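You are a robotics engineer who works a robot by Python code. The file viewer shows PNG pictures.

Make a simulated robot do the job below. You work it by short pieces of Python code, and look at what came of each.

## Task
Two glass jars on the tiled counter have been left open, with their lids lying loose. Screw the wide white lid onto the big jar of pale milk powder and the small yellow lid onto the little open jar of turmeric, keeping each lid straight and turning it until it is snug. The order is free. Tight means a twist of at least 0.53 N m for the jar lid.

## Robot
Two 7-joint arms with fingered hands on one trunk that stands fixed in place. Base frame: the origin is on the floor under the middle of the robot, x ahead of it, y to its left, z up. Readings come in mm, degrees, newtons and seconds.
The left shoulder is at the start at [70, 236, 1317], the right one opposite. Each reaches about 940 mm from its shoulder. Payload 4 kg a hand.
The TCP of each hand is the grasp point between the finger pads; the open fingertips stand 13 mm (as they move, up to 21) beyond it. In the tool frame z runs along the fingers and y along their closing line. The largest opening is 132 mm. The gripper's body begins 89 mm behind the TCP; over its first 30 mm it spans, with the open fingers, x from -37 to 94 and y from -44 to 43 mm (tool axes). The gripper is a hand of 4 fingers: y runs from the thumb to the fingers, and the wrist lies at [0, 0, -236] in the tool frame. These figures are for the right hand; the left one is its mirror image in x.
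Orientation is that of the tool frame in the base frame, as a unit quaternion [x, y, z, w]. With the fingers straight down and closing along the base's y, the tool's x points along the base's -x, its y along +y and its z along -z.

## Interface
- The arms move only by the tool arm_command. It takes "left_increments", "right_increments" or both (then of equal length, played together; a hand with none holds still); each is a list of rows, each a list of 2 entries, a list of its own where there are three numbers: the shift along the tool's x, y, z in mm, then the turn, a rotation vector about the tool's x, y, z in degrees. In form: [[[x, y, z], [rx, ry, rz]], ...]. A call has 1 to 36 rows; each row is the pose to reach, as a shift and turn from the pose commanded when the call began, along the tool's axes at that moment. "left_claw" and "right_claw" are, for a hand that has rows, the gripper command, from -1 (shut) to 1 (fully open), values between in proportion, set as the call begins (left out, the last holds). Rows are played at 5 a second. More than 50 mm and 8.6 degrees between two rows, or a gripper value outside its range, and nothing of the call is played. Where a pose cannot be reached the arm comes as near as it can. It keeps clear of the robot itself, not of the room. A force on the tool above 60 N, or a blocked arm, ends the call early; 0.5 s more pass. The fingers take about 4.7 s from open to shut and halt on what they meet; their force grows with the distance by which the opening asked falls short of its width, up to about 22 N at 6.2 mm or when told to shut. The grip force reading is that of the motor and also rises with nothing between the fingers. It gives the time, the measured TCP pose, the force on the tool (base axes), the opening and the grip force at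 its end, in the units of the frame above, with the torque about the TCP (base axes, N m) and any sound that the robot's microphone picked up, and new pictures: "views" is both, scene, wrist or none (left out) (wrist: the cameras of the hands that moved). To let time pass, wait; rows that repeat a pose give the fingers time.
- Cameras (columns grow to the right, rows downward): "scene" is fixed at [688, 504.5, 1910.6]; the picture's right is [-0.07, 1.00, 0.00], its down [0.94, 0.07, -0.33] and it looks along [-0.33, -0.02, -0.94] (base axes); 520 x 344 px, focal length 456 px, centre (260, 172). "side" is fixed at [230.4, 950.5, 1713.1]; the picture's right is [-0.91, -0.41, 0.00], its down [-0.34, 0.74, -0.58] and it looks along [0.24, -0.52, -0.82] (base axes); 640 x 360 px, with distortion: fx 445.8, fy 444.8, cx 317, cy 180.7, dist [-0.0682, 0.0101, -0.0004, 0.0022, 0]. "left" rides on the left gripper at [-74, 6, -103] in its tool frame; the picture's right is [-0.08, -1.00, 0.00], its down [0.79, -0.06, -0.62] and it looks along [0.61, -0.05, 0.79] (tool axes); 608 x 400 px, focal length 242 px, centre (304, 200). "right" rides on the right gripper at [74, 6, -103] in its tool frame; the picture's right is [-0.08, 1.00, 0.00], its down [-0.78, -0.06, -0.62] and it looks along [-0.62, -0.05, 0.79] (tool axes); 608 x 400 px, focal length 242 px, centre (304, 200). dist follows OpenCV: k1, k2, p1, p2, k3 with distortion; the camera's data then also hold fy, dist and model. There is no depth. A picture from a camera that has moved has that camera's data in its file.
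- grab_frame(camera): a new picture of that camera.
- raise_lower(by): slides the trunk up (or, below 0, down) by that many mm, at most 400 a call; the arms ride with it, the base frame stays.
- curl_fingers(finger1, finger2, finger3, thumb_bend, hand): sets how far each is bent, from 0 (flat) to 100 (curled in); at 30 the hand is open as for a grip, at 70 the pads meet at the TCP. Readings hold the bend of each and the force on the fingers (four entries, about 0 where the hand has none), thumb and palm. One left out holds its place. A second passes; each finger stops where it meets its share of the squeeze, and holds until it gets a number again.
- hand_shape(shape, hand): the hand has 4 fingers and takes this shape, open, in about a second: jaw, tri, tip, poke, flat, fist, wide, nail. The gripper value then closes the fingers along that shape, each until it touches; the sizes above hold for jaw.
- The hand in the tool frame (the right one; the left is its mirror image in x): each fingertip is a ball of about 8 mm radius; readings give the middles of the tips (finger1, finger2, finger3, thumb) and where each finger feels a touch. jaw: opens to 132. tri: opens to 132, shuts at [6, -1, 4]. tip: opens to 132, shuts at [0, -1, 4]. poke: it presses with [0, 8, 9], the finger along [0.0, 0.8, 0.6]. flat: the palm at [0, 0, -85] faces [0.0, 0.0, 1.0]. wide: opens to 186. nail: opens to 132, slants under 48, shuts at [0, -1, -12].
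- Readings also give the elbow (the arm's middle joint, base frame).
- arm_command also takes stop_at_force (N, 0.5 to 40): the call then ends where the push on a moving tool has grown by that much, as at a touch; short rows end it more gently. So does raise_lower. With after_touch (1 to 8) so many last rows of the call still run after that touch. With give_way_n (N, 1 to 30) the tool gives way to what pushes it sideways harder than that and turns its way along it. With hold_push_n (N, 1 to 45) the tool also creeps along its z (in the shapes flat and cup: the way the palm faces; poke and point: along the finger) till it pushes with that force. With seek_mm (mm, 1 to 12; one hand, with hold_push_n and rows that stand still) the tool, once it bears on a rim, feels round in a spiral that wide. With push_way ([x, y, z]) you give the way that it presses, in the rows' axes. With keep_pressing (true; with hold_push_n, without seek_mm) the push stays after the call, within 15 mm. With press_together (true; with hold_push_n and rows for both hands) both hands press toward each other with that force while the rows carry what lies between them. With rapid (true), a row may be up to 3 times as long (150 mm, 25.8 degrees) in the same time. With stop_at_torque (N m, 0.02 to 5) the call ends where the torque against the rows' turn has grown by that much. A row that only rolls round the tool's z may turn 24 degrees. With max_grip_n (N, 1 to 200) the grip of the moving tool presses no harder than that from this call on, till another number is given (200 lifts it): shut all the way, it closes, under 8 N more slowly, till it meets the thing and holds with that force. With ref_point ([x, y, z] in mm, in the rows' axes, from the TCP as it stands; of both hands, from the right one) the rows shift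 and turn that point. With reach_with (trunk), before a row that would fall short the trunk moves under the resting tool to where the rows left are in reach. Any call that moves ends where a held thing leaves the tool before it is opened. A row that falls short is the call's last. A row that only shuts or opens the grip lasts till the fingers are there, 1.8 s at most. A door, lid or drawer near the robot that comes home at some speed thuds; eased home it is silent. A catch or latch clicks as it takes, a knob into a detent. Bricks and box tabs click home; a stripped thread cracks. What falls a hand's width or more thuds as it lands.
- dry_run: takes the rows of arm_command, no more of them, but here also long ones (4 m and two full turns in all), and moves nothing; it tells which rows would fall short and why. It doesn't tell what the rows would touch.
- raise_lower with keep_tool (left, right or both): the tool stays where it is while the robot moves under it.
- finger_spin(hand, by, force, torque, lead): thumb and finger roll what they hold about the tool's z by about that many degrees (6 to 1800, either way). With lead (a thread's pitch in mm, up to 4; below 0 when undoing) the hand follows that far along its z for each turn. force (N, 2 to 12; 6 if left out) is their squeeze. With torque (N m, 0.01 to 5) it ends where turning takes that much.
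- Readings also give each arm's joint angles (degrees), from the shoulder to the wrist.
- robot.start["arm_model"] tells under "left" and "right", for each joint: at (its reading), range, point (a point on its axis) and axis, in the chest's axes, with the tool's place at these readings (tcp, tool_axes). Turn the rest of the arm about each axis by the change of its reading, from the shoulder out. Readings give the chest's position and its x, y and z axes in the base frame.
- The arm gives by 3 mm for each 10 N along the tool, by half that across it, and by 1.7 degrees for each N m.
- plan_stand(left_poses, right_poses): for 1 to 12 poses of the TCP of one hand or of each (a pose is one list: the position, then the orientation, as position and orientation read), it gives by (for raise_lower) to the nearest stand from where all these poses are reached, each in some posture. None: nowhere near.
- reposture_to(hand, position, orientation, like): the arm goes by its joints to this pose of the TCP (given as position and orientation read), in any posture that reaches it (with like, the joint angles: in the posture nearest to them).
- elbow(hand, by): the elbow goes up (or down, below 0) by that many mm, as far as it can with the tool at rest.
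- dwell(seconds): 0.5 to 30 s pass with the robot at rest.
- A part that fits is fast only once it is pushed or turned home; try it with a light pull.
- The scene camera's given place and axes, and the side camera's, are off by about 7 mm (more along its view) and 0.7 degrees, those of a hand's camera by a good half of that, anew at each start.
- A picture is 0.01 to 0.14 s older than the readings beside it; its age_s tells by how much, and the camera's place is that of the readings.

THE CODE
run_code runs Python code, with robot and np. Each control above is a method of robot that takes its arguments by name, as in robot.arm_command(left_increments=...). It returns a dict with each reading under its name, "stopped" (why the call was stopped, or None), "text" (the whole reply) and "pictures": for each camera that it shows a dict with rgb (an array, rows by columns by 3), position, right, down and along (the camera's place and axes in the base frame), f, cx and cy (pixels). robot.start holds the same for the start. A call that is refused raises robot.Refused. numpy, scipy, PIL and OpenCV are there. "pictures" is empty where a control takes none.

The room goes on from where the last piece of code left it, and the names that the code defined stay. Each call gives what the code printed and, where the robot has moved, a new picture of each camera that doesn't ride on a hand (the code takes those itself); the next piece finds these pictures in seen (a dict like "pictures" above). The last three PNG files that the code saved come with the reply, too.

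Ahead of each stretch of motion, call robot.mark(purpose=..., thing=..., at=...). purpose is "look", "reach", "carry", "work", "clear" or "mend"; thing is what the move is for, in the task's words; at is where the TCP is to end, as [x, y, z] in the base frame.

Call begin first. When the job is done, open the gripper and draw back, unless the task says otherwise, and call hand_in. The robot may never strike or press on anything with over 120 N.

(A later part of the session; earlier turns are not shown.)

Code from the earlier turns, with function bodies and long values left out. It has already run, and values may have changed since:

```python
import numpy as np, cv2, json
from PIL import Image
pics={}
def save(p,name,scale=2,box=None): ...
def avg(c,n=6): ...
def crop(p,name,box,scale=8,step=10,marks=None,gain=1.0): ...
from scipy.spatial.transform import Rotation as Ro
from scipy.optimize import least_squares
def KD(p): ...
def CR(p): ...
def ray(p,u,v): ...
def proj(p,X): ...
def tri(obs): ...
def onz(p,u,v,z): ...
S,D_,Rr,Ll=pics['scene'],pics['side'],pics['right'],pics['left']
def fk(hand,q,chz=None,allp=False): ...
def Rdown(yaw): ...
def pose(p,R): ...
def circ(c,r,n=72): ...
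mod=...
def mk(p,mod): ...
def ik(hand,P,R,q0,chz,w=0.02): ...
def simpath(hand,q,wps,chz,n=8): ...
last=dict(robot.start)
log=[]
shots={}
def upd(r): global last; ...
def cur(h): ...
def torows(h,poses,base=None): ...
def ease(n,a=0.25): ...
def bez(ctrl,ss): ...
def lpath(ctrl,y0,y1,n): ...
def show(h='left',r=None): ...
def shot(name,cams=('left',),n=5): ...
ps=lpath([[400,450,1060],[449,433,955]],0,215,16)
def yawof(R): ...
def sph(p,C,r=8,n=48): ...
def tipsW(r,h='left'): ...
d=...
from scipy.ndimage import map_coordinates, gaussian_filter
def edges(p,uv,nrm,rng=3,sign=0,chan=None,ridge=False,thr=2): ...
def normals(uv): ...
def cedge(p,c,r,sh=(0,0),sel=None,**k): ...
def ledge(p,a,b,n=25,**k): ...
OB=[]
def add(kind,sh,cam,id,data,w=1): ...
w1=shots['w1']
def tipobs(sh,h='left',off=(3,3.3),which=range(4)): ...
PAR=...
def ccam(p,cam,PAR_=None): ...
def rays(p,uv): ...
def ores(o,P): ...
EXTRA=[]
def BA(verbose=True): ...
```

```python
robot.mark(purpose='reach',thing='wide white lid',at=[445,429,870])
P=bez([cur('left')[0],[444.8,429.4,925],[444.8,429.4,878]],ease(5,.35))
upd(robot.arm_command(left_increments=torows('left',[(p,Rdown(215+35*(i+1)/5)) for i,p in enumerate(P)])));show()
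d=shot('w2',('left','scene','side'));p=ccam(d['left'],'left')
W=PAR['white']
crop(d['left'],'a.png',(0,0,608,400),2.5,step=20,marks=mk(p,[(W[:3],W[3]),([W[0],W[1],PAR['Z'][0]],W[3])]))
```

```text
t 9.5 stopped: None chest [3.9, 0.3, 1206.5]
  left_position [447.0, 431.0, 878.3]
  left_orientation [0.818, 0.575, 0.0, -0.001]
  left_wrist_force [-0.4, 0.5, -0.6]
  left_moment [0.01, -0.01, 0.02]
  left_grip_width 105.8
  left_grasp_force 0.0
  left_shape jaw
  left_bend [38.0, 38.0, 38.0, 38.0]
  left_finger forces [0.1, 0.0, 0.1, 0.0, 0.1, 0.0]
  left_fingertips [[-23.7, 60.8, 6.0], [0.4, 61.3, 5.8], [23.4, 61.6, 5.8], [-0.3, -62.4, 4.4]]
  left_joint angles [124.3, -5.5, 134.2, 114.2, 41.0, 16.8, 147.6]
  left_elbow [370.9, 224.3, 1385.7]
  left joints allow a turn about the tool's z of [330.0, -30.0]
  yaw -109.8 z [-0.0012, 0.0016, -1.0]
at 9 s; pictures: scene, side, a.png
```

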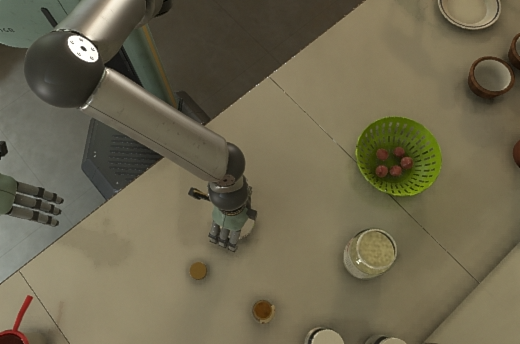

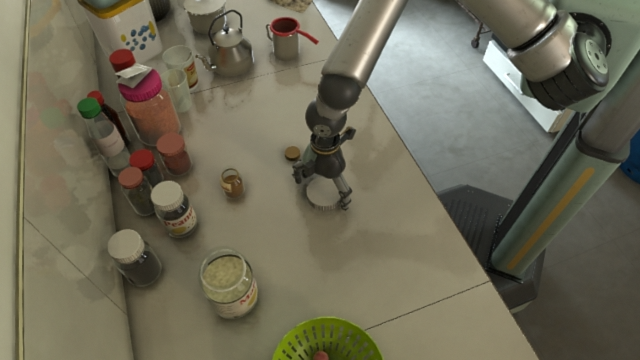

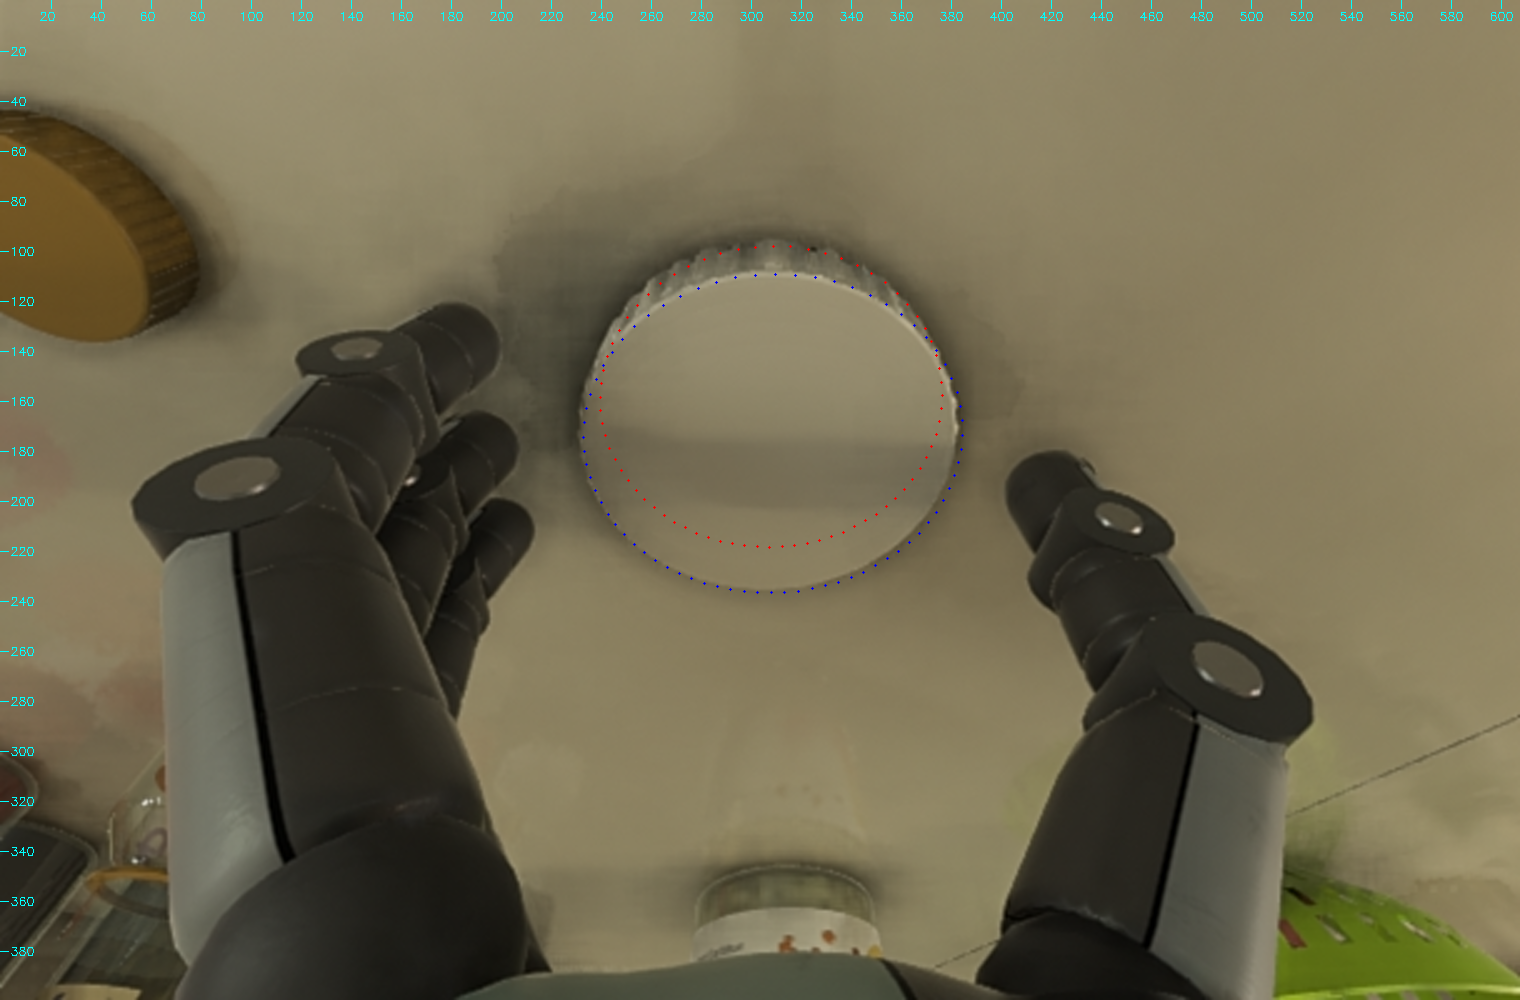

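```python
w2=shots['w2'];p=ccam(w2['left'],'left')
add('c','w2','left','white',cedge(p,W[:3],W[3],sign=-1,rng=2.5,sh=(-.7,-1)))
Y=PAR['yellow']
e=cedge(p,Y[:3],Y[3],sign=1,rng=7,chan=[0,0,1],sel=lambda u,n:(n[:,1]>.5)&(u[:,0]<52),thr=6);add('c','w2','left','yellow',e,.5)
e2=cedge(p,Y[:3],Y[3],sign=-1,rng=8,chan=[1,0,0],sel=lambda u,n:(n[:,0]>.6)&(u[:,1]>85)&(u[:,1]<128),thr=3);add('c','w2','left','yellow',e2,.5)
add('l','w2','left','s1',ledge(p,(518,324),(603,288),sign=-1,ridge=True))
tipobs('w2')
BA(False)
p=ccam(w2['left'],'left');Y=PAR['yellow'];W=PAR['white'];Z=PAR['Z'][0]
m=mk(p,[(Y[:3],Y[3]),([Y[0],Y[1],Z],Y[3]),(W[:3],W[3]),([W[0],W[1],Z],W[3])])+[(e,(0,255,0)),(e2,(0,255,0))]
crop(p,'a.png',(0,30,110,150),8,marks=m,gain=1.6);crop(p,'b.png',(220,80,400,250),6,marks=m,gain=1.6)
```

```text
scene [ 0.07  0.21 -6.38  0.08 -0.05  0.56] +- [3.86 4.1  3.94 0.22 0.2  0.22]
side [  0.87   0.58 -15.89  -0.12   0.13   0.29] +- [3.78 3.51 3.88 0.19 0.21 0.24]
left [-2.96 -1.19  0.27  0.12  0.46 -0.01] +- [0.59 0.48 0.45 0.18 0.21 0.14]
right [-1.22  0.51  1.68 -0.06 -0.24  0.16] +- [2.41 1.82 2.48 0.22 0.28 0.23]
Z [849.9] +- [1.22]
white [445.91 430.21 869.39  41.32] +- [0.32 0.42 0.72 0.25]
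yellow [566.09 351.7  863.48  18.88] +- [1.18 0.68 1.11 0.45]
big [514.63 730.17 980.38  39.62] +- [1.4  1.46 2.38 0.41]
ring [646.04 503.92 911.64  19.  ] +- [   1.5     1.21    1.46 1000.  ]
s1 [  0.78 313.06] +- [0.   2.98]
s2 [   0.78 -461.01] +- [0.01 4.49]
e1 [ 44.78 485.32] +- [1.78 1.62]
e2 [590.71 -62.8 ] +- [2.17 2.4 ]
at 9 s; pictures: a.png, b.png
```

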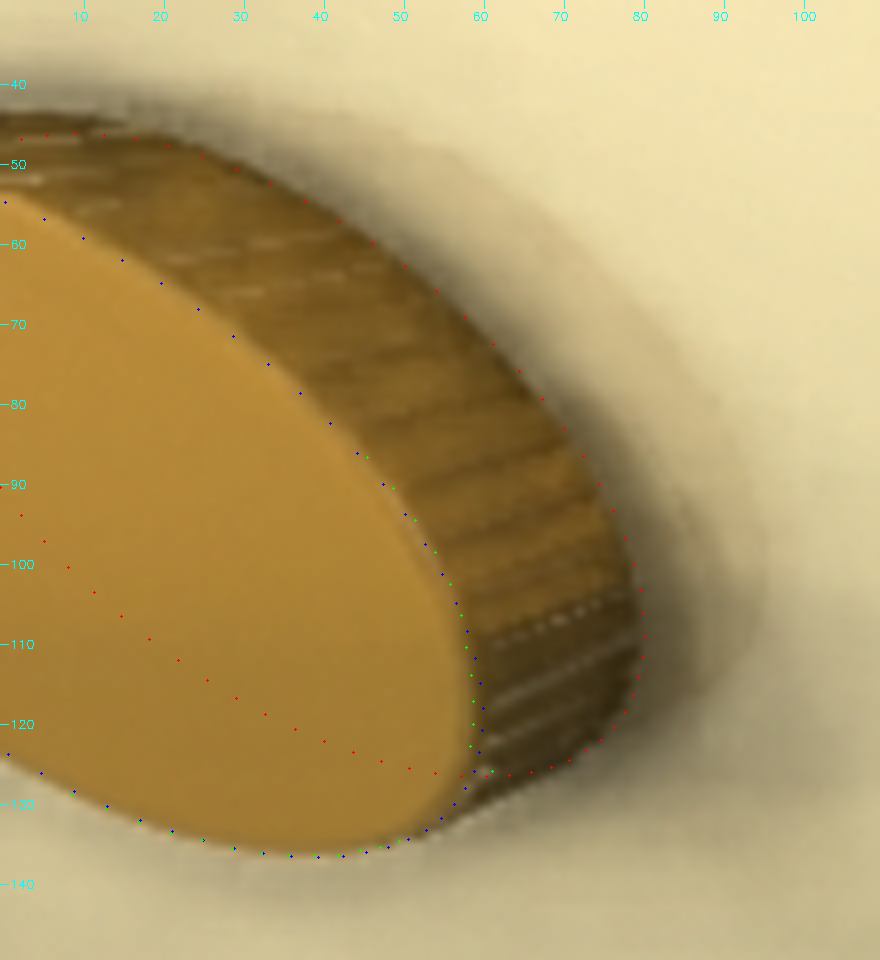

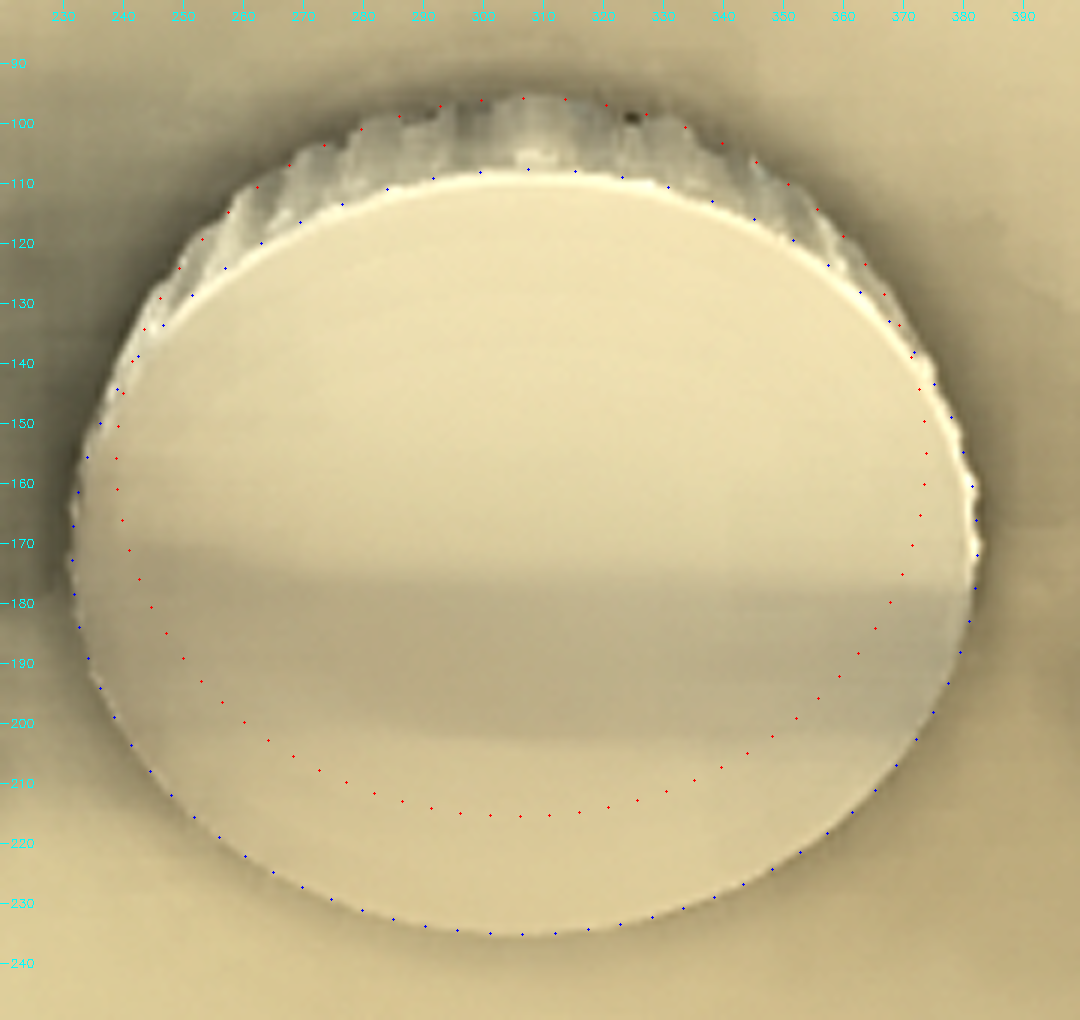

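```python
def rel(h,ds,rv=None):
    R=cur(h)[1];return [[R.inv().apply(np.array(d,float)).tolist(),[0,0,0]] for d in ds]
upd(robot.arm_command(left_increments=rel('left',[np.array([-.9,-.6,-12.5])*s for s in(.4,.75,1)]),stop_at_force=4));show()
if last['stopped'] is None:
    upd(robot.arm_command(left_increments=rel('left',[[0,0,0]]),left_claw=-1));show()
d=shot('w3',('left',))
crop(d['left'],'a.png',(120,60,500,320),4,step=20,gain=1.3)
```

```text
t 10.6 stopped: None chest [3.9, 0.4, 1206.5]
  left_position [443.9, 430.2, 866.3]
  left_orientation [0.82, 0.573, 0.0, -0.001]
  left_wrist_force [-0.2, 0.3, -0.2]
  left_moment [-0.05, 0.02, 0.03]
  left_grip_width 105.8
  left_grasp_force 0.0
  left_shape jaw
  left_bend [38.0, 38.0, 38.0, 38.0]
  left_finger forces [0.0, 0.0, 0.0, 0.0, 0.1, 0.1]
  left_fingertips [[-23.7, 60.8, 6.0], [0.4, 61.3, 5.8], [23.4, 61.6, 5.8], [-0.3, -62.4, 4.4]]
  left_joint angles [122.7, -5.0, 134.9, 114.1, 40.6, 15.0, 147.3]
  left_elbow [372.4, 230.5, 1378.0]
  left joints allow a turn about the tool's z of [330.0, -30.0]
  yaw -110.1 z [-0.0011, 0.0016, -1.0]
t 13.5 stopped: None chest [3.9, 0.3, 1206.5]
  left_position [443.9, 429.8, 866.1]
  left_orientation [0.82, 0.573, 0.0, -0.001]
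  left_wrist_force [0.2, -0.7, 1.5]
  left_mean force [0.0, -0.06, 0.01]
  left_moment [0.01, 0.01, -0.02]
  left_grip_width 69.9
  left_grasp_force 21.8
  left_shape jaw
  left_bend [52.0, 48.0, 51.0, 48.0]
  left_finger forces [8.0, 5.9, 8.1, 0.0, 21.9, 0.0]
  left_fingertips [[-23.1, 37.1, 4.9], [0.1, 44.0, 5.0], [23.0, 39.3, 5.0], [-1.1, -49.6, 3.1]]
  left_touch [[-21.1, 32.3, 4.8], [0.1, 38.8, 4.6], [21.9, 34.0, 5.5], [-0.7, -41.6, 3.1]]
  left_joint angles [122.7, -5.0, 134.9, 114.2, 40.6, 14.9, 147.3]
  left_elbow [375.6, 224.8, 1374.7]
  left joints allow a turn about the tool's z of [330.0, -30.0]
  yaw -110.1 z [-0.0011, 0.0016, -1.0]
at 14 s; pictures: scene, side, a.png
```

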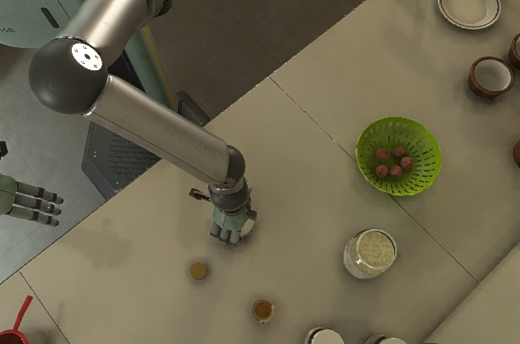

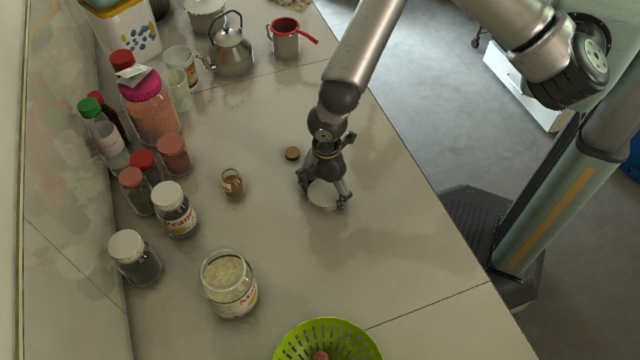

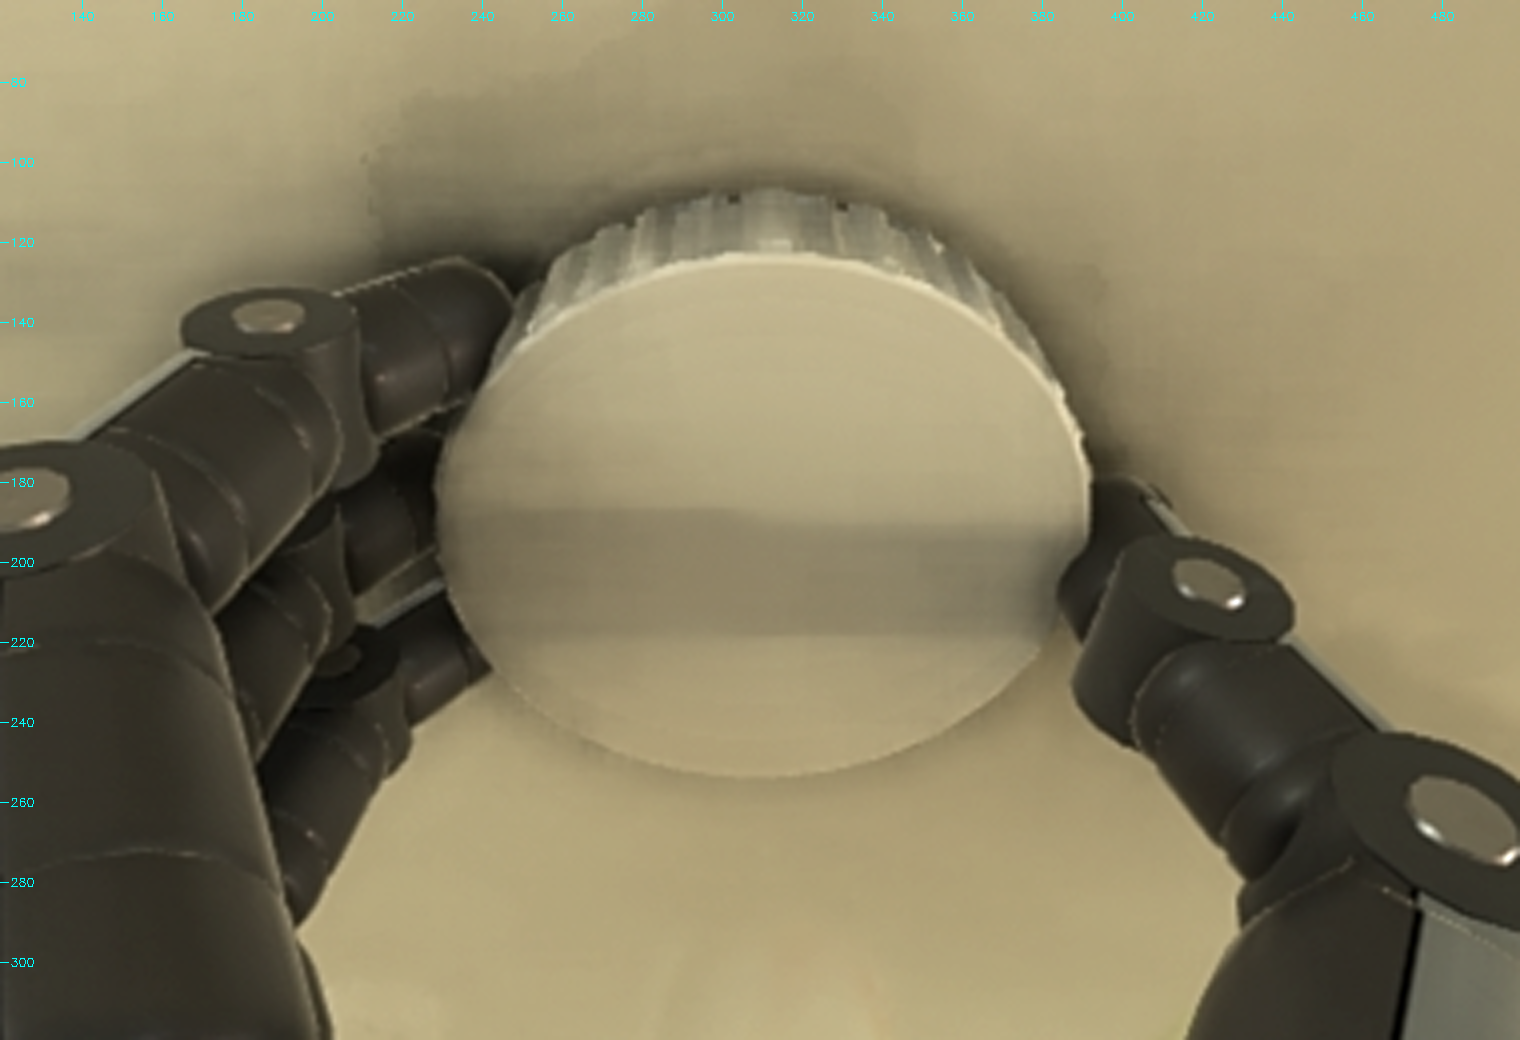

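```python
B=PAR['big']
robot.mark(purpose='carry',thing='wide white lid',at=[514,730,990])
p0=cur('left')[0];dv=np.r_[B[:2]-p0[:2],0];dv/=np.linalg.norm(dv)
pe=np.r_[B[:2],1030]-dv*160
ps=lpath([p0+[0,0,120],pe],250,255,9)
upd(robot.arm_command(left_increments=torows('left',ps)));show()
d=shot('w4',('left','scene','side'));p=ccam(d['left'],'left')
crop(p,'a.png',(160,80,460,400),4,step=20,gain=1.3,marks=mk(p,[(B[:3],B[3]),([B[0],B[1],850],48)]))
```

```text
t 15.8 stopped: None chest [3.9, 0.6, 1206.5]
  left_position [479.5, 573.3, 1032.6]
  left_orientation [0.793, 0.609, 0.001, 0.0]
  left_wrist_force [0.0, 0.5, 0.0]
  left_moment [-0.02, -0.02, 0.01]
  left_grip_width 69.9
  left_grasp_force 22.1
  left_shape jaw
  left_bend [52.0, 48.0, 51.0, 48.0]
  left_finger forces [8.4, 5.9, 8.0, 0.0, 22.3, 0.0]
  left_fingertips [[-23.1, 37.1, 4.9], [0.1, 44.0, 5.0], [23.0, 39.3, 5.0], [-1.1, -49.6, 3.1]]
  left_touch [[-21.3, 32.7, 5.0], [-0.7, 39.2, 4.3], [20.7, 33.9, 4.7], [0.6, -42.0, 3.3]]
  left_joint angles [135.7, 9.6, 122.5, 89.9, 47.6, 44.7, 151.3]
  left_elbow [319.2, 319.2, 1436.1]
  left joints allow a turn about the tool's z of [340.0, -40.0]
  yaw -105.0 z [0.0016, 0.0012, -1.0]
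at 16 s; pictures: scene, side, a.png
```

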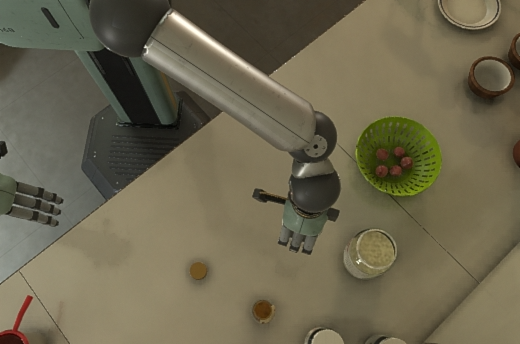

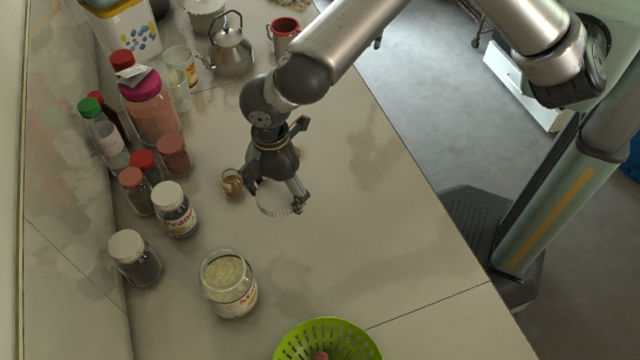

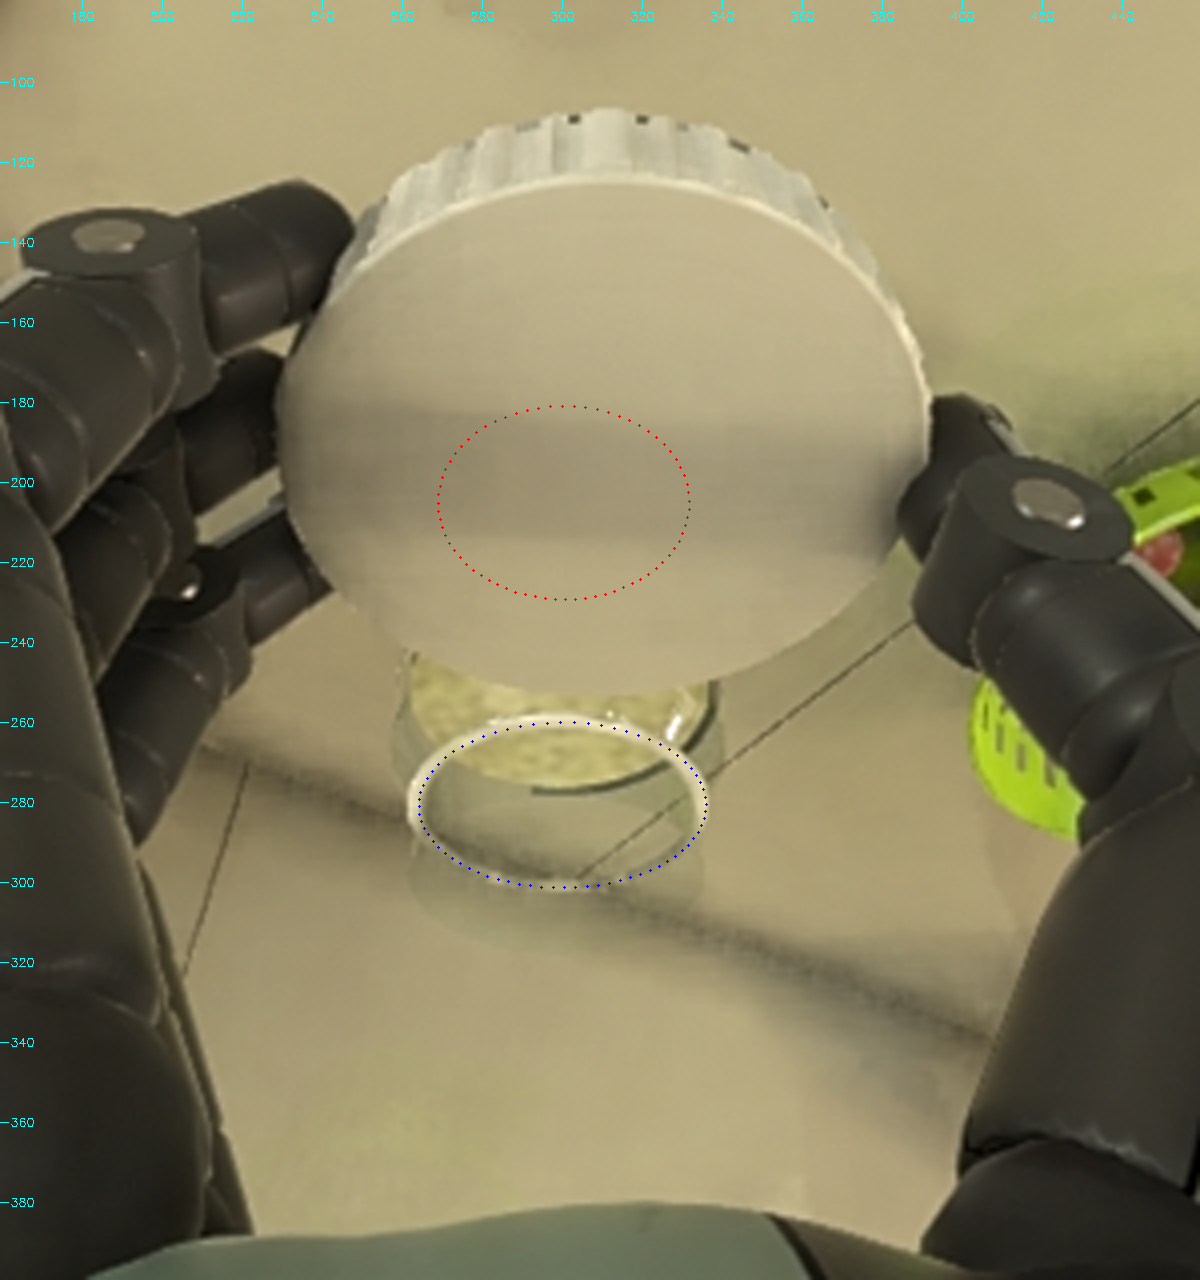

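```python
w4=shots['w4'];p=ccam(w4['left'],'left')
e=cedge(p,B[:3],B[3],sign=1,ridge=True,rng=3.5,sh=(-1,-.3),thr=5);add('c','w4','left','big',e)
add('l','w4','left','s1',ledge(p,(342,270),(385,237),sign=-1,ridge=True))
BA(False);B=PAR['big'];p=ccam(w4['left'],'left')
def inhand(sh,c0,r,sel=None,sign=0,rng=3,chan=None,thr=1.5):
    d=shots[sh];p=ccam(d['left'],'left');T=np.array(d['r']['left_position']);R=Ro.from_quat(d['r']['left_orientation'])
    c=T+R.apply(c0)
    for it in range(3):
        e=cedge(p,c,r,sign=sign,rng=rng if it==0 else 2,sel=sel,chan=chan,thr=thr)
        s=least_squares(lambda x:ores(('c',sh,'left','x',e,1),dict(PAR,x=np.r_[x,r])),c,loss='soft_l1',f_scale=.4);c=s.x
    print('in hand',R.inv().apply(c-T),'world',c,'rms',np.sqrt(np.mean(s.fun**2)).round(2),len(e));return R.inv().apply(c-T),c,e
inhand('w3',[2,-2.5,-3.3],PAR['white'][3],sign=-1)
off,c,e2=inhand('w4',[2,-2.5,-3.3],PAR['white'][3])
def hp(p,g=5,s=8):
    a=p['rgb'].astype(float);q=dict(p);q['rgb']=np.clip(128+g*(a-cv2.medianBlur(p['rgb'],2*s+1)),0,255).astype(np.uint8);return q
crop(hp(p,8,12),'a.png',(240,230,360,340),9,marks=mk(p,[(B[:3],B[3]),([B[0],B[1],998],37.5)]))
crop(p,'b.png',(200,80,420,280),5,marks=mk(p,[(c,41.3),(c-[0,0,19.4],41.3)])+[(e2,(0,255,0))])
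q=ccam(w4['side'],'side')
crop(q,'c.png',(185,170,320,330),7,gain=1.4,marks=mk(q,[(c,41.3),(c-[0,0,19.4],41.3),(B[:3],B[3]),([B[0],B[1],998],37.5)]))
```

```text
scene [-0.04  1.25 -5.66  0.12 -0.03  0.69] +- [3.73 3.95 3.57 0.21 0.2  0.18]
side [  0.15  -0.31 -15.83  -0.16   0.16   0.38] +- [3.53 3.22 3.71 0.17 0.2  0.22]
left [-2.97 -1.19  0.27  0.12  0.46 -0.01] +- [0.57 0.46 0.45 0.17 0.2  0.14]
right [-1.17  0.19  1.64 -0.03 -0.26  0.23] +- [2.42 1.78 2.47 0.21 0.28 0.23]
Z [849.97] +- [1.17]
white [445.92 430.19 869.41  41.31] +- [0.32 0.41 0.72 0.24]
yellow [565.99 351.6  863.6   18.93] +- [1.14 0.67 1.1  0.44]
big [515.6  729.67 979.99  39.78] +- [0.81 1.32 0.95 0.33]
ring [646.16 503.57 911.72  19.  ] +- [   1.42    1.13    1.42 1000.  ]
s1 [  0.78 314.56] +- [0.   2.39]
s2 [   0.78 -459.74] +- [0.01 4.36]
e1 [ 44.94 485.66] +- [1.79 1.52]
e2 [589.87 -62.71] +- [2.05 2.33]
in hand [ 0.83 -1.16 -3.43] world [443.1  430.97 869.53] rms 0.39 68
in hand [ 1.49 -0.27 -3.66] world [ 479.61  574.8  1036.26] rms 0.65 60
at 16 s; pictures: a.png, b.png, c.png
```

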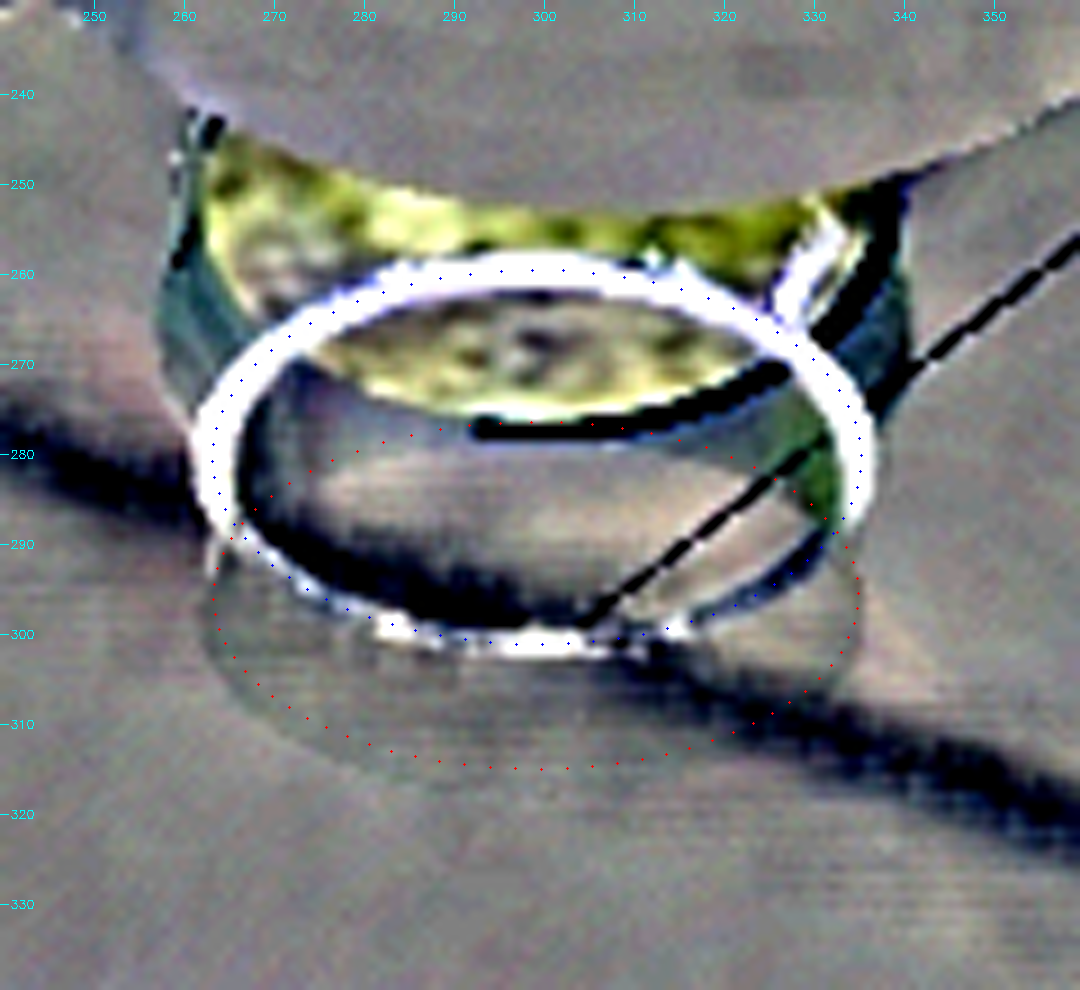

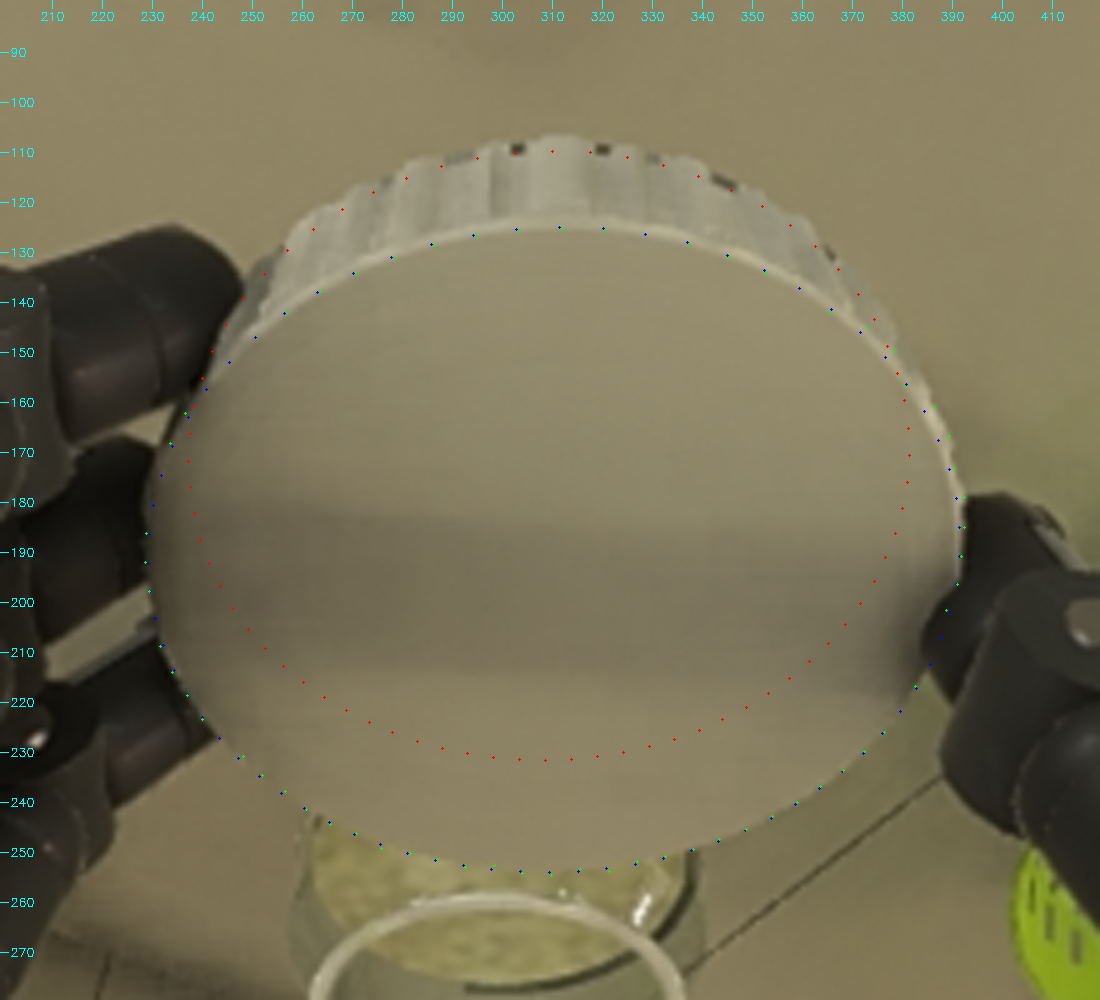

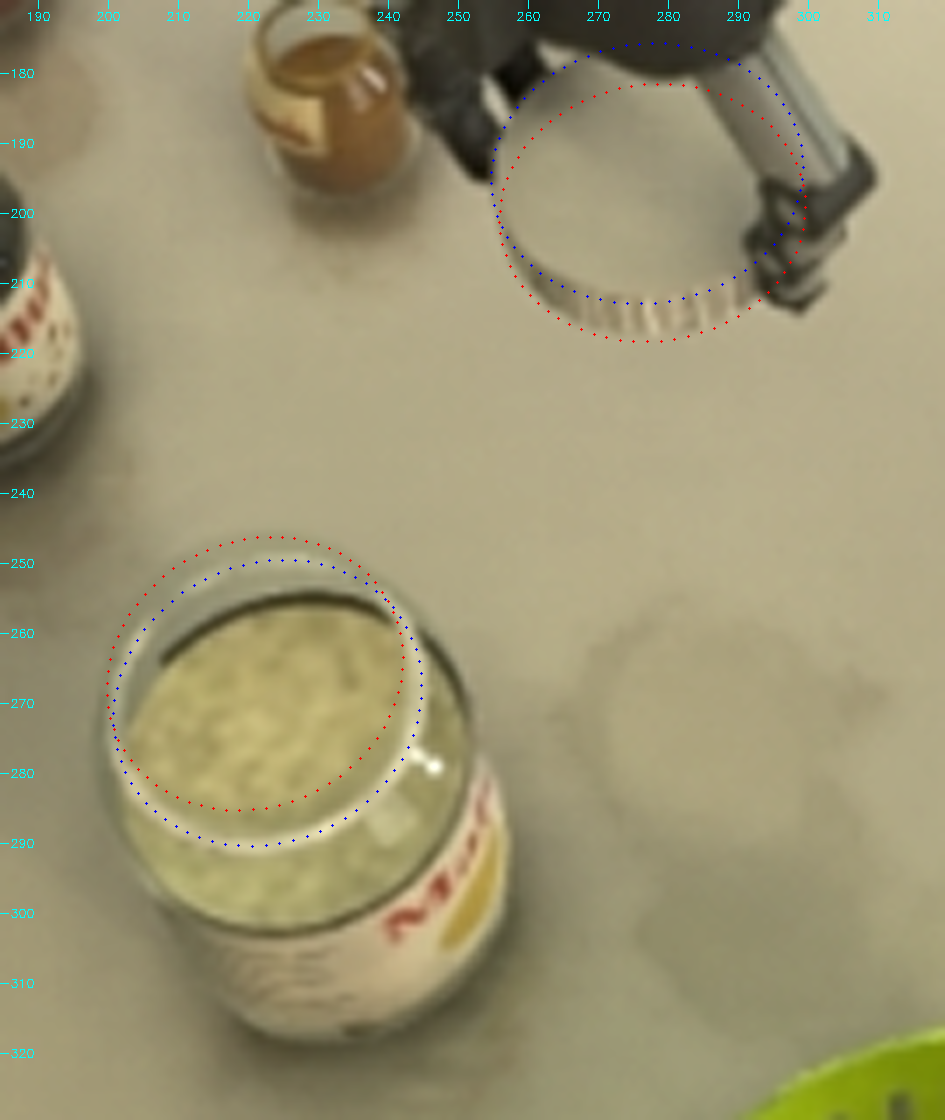

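```python
offW=np.array([0.9,-1.1,0]);yw=262
tgt=np.r_[B[:2],1025]-Rdown(yw).apply(offW)
robot.mark(purpose='carry',thing='wide white lid',at=[float(tgt[0]),float(tgt[1]),1008])
ps=lpath([np.r_[tgt[:2]-dv[:2]*15,1036],tgt],255,yw,8)
print(robot.dry_run(left_increments=torows('left',ps))['text'])
upd(robot.arm_command(left_increments=torows('left',ps)));show();print(tgt)
d=shot('w5',('left','scene','side'));p=ccam(d['left'],'left')
crop(p,'a.png',(200,40,420,280),5,step=20,gain=1.3,marks=mk(p,[(B[:3],B[3]),([B[0],B[1],1001],37.5)]))
q=ccam(d['side'],'side');c=cur('left')[0]+cur('left')[1].apply([.9,-1.1,-3.4])
crop(q,'c.png',(170,200,290,330),8,gain=1.4,marks=mk(q,[(c,41.3),(c-[0,0,19.4],41.3),(B[:3],B[3])]))
```

```text
every row is in reach
left fingertips at the last pose, as now bent (base frame): [[549.0, 702.0, 1018.0], [559.0, 723.0, 1018.0], [557.0, 747.0, 1018.0], [467.0, 736.0, 1019.0]]
t 18.3 stopped: None chest [4.5, 2.4, 1206.8]
  left_position [515.8, 729.9, 1021.4]
  left_orientation [0.756, 0.654, -0.001, 0.001]
  left_wrist_force [1.0, 0.4, 0.1]
  left_moment [0.0, 0.01, 0.0]
  left_grip_width 69.9
  left_grasp_force 21.4
  left_shape jaw
  left_bend [52.0, 48.0, 51.0, 48.0]
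  left_finger forces [8.5, 5.9, 8.0, 0.1, 22.3, 0.1]
  left_fingertips [[-23.1, 37.1, 4.9], [0.1, 44.0, 5.0], [23.0, 39.3, 5.0], [-1.1, -49.6, 3.1]]
  left_touch [[-19.9, 32.1, 4.8], [0.5, 39.9, 5.0], [21.4, 34.0, 4.9], [0.6, -41.8, 2.8]]
  left_joint angles [126.8, 40.6, 139.1, 44.3, 40.1, 68.8, 156.0]
  left_elbow [285.1, 475.9, 1337.2]
  left joints allow a turn about the tool's z of [350.0, -40.0]
  yaw -98.3 z [-0.0002, -0.0028, -1.0]
[ 516.57  728.62 1025.  ]
at 18 s; pictures: scene, side, a.png, c.png
```

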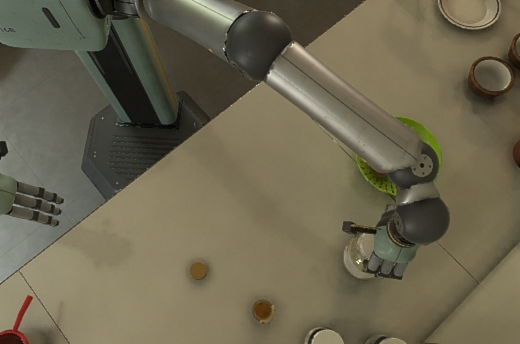

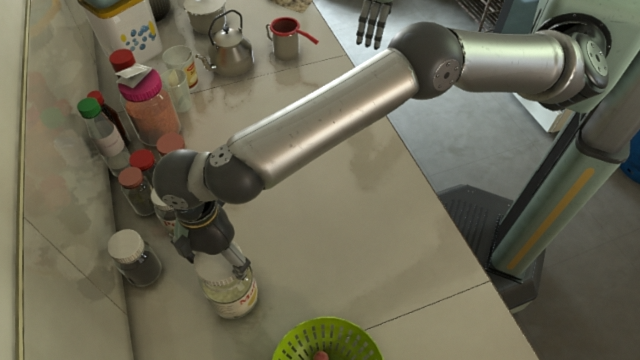

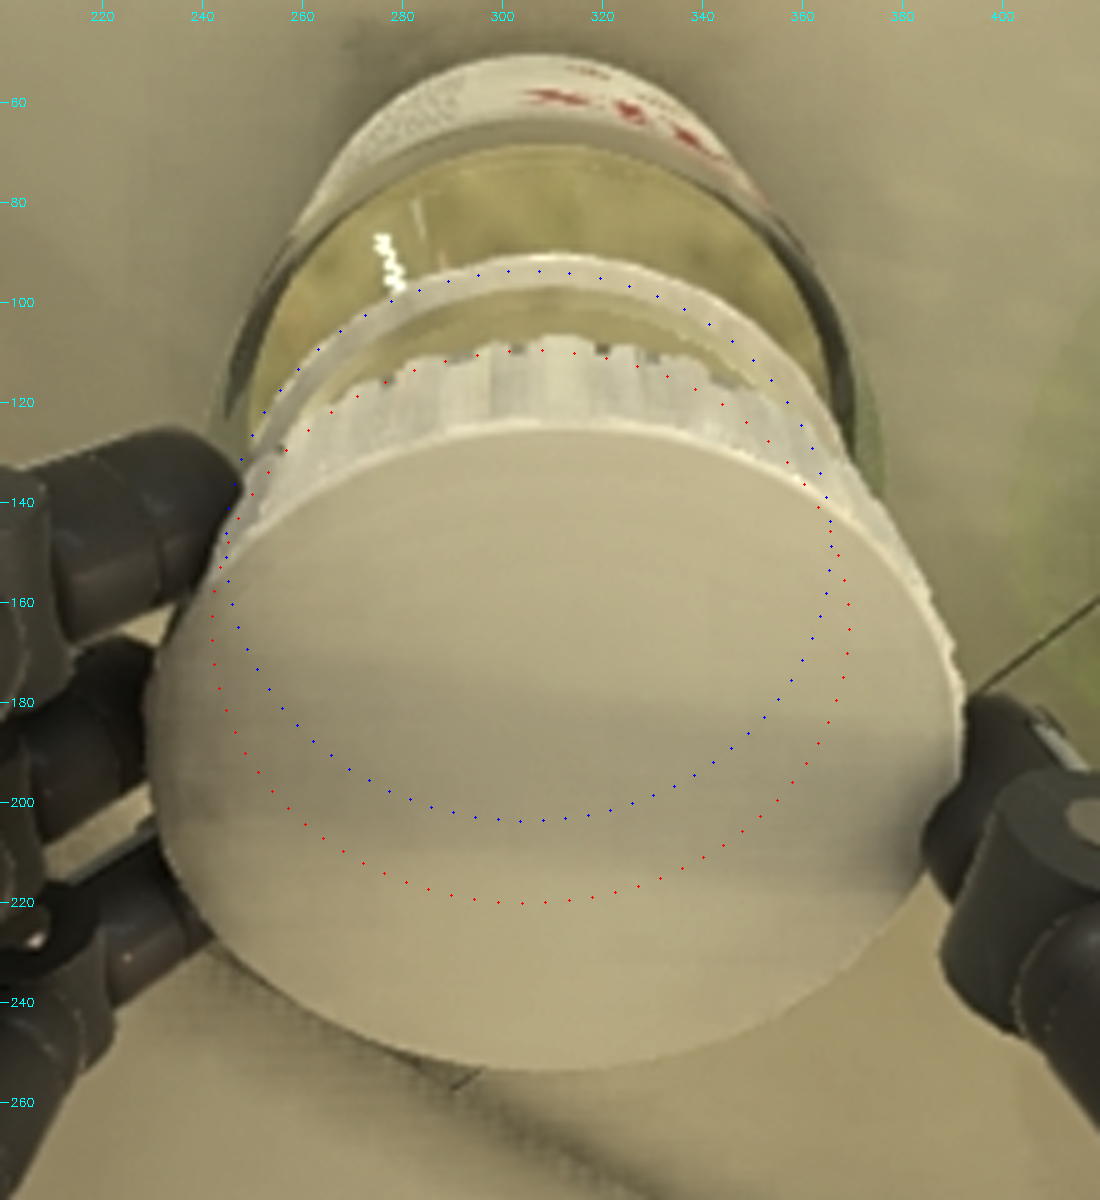

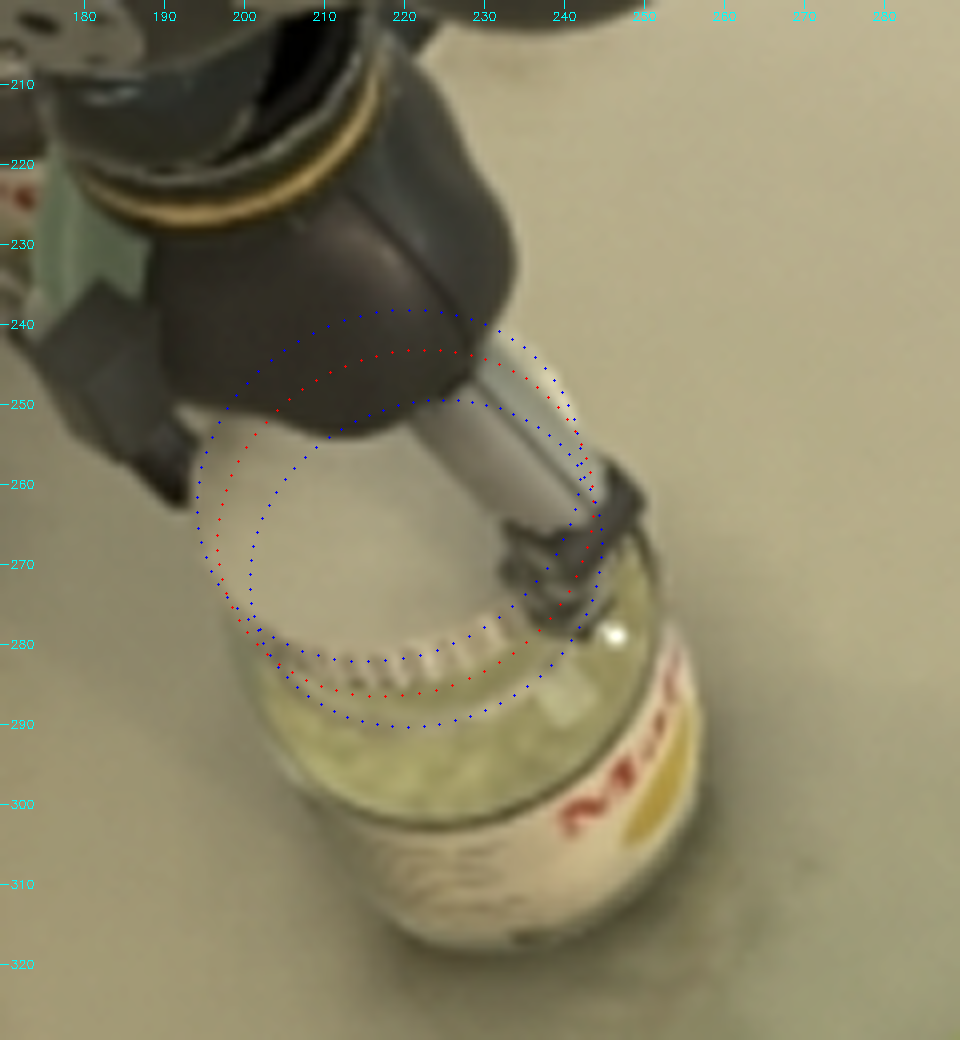

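```python
w5=shots['w5'];p=ccam(w5['left'],'left');T,R=cur('left')
def fitxy(sh,e,c,r,free=(0,1)):
    c=np.r_[c,r].astype(float)
    def f(x):
        y=c.copy();y[list(free)]=x;return ores(('c',sh,'left','x',e,1),dict(PAR,x=y))
    s=least_squares(f,c[list(free)],loss='soft_l1',f_scale=.4);c[list(free)]=s.x
    r_=shots[sh]['r'];o=Ro.from_quat(r_['left_orientation']).inv().apply(c[:3]-r_['left_position'])
    print('world',c,'tool',o,'rms',np.sqrt(np.mean(s.fun**2)).round(2),len(e));return c,o
eo=cedge(p,[513.6,730,978.5],41.3,sign=-1,rng=3,chan=[0,0,1],sel=lambda u,n:n[:,1]<-.35)
ei=cedge(p,[513.6,730,981.5],38,sign=1,rng=3,chan=[0,0,1],sel=lambda u,n:n[:,1]<-.7)
c1,o1=fitxy('w5',eo,[513.6,730,978.5],41.3);fitxy('w5',eo,[513.6,730,978.5],41.3,(0,1,3));fitxy('w5',ei,[513.6,730,981.5],38)
el=cedge(p,T+R.apply([.9,-1.1,-3.4]),41.3,sign=-1,rng=2.5,chan=[0,0,1]);c2,o2=fitxy('w5',el,T+R.apply([.9,-1.1,-3.4]),41.3,(0,1,2))
crop(p,'a.png',(200,40,420,280),5,step=20,gain=1.3,marks=mk(p,[(c1[:3],c1[3]),(c2[:3],c2[3])])+[(eo,(0,255,0)),(ei,(0,255,0)),(el,(0,255,0))])
```

```text
world [513.31 729.82 978.5   41.3 ] tool [-0.32 -2.46 42.9 ] rms 0.28 25
world [513.34 730.26 978.5   41.68] tool [ 0.13 -2.5  42.9 ] rms 0.26 25
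world [515.24 729.81 981.5   38.  ] tool [-0.06 -0.55 39.9 ] rms 1.34 17
world [ 514.07  731.06 1025.89   41.3 ] tool [ 0.89 -1.88 -4.49] rms 0.82 54
at 18 s; pictures: a.png
```

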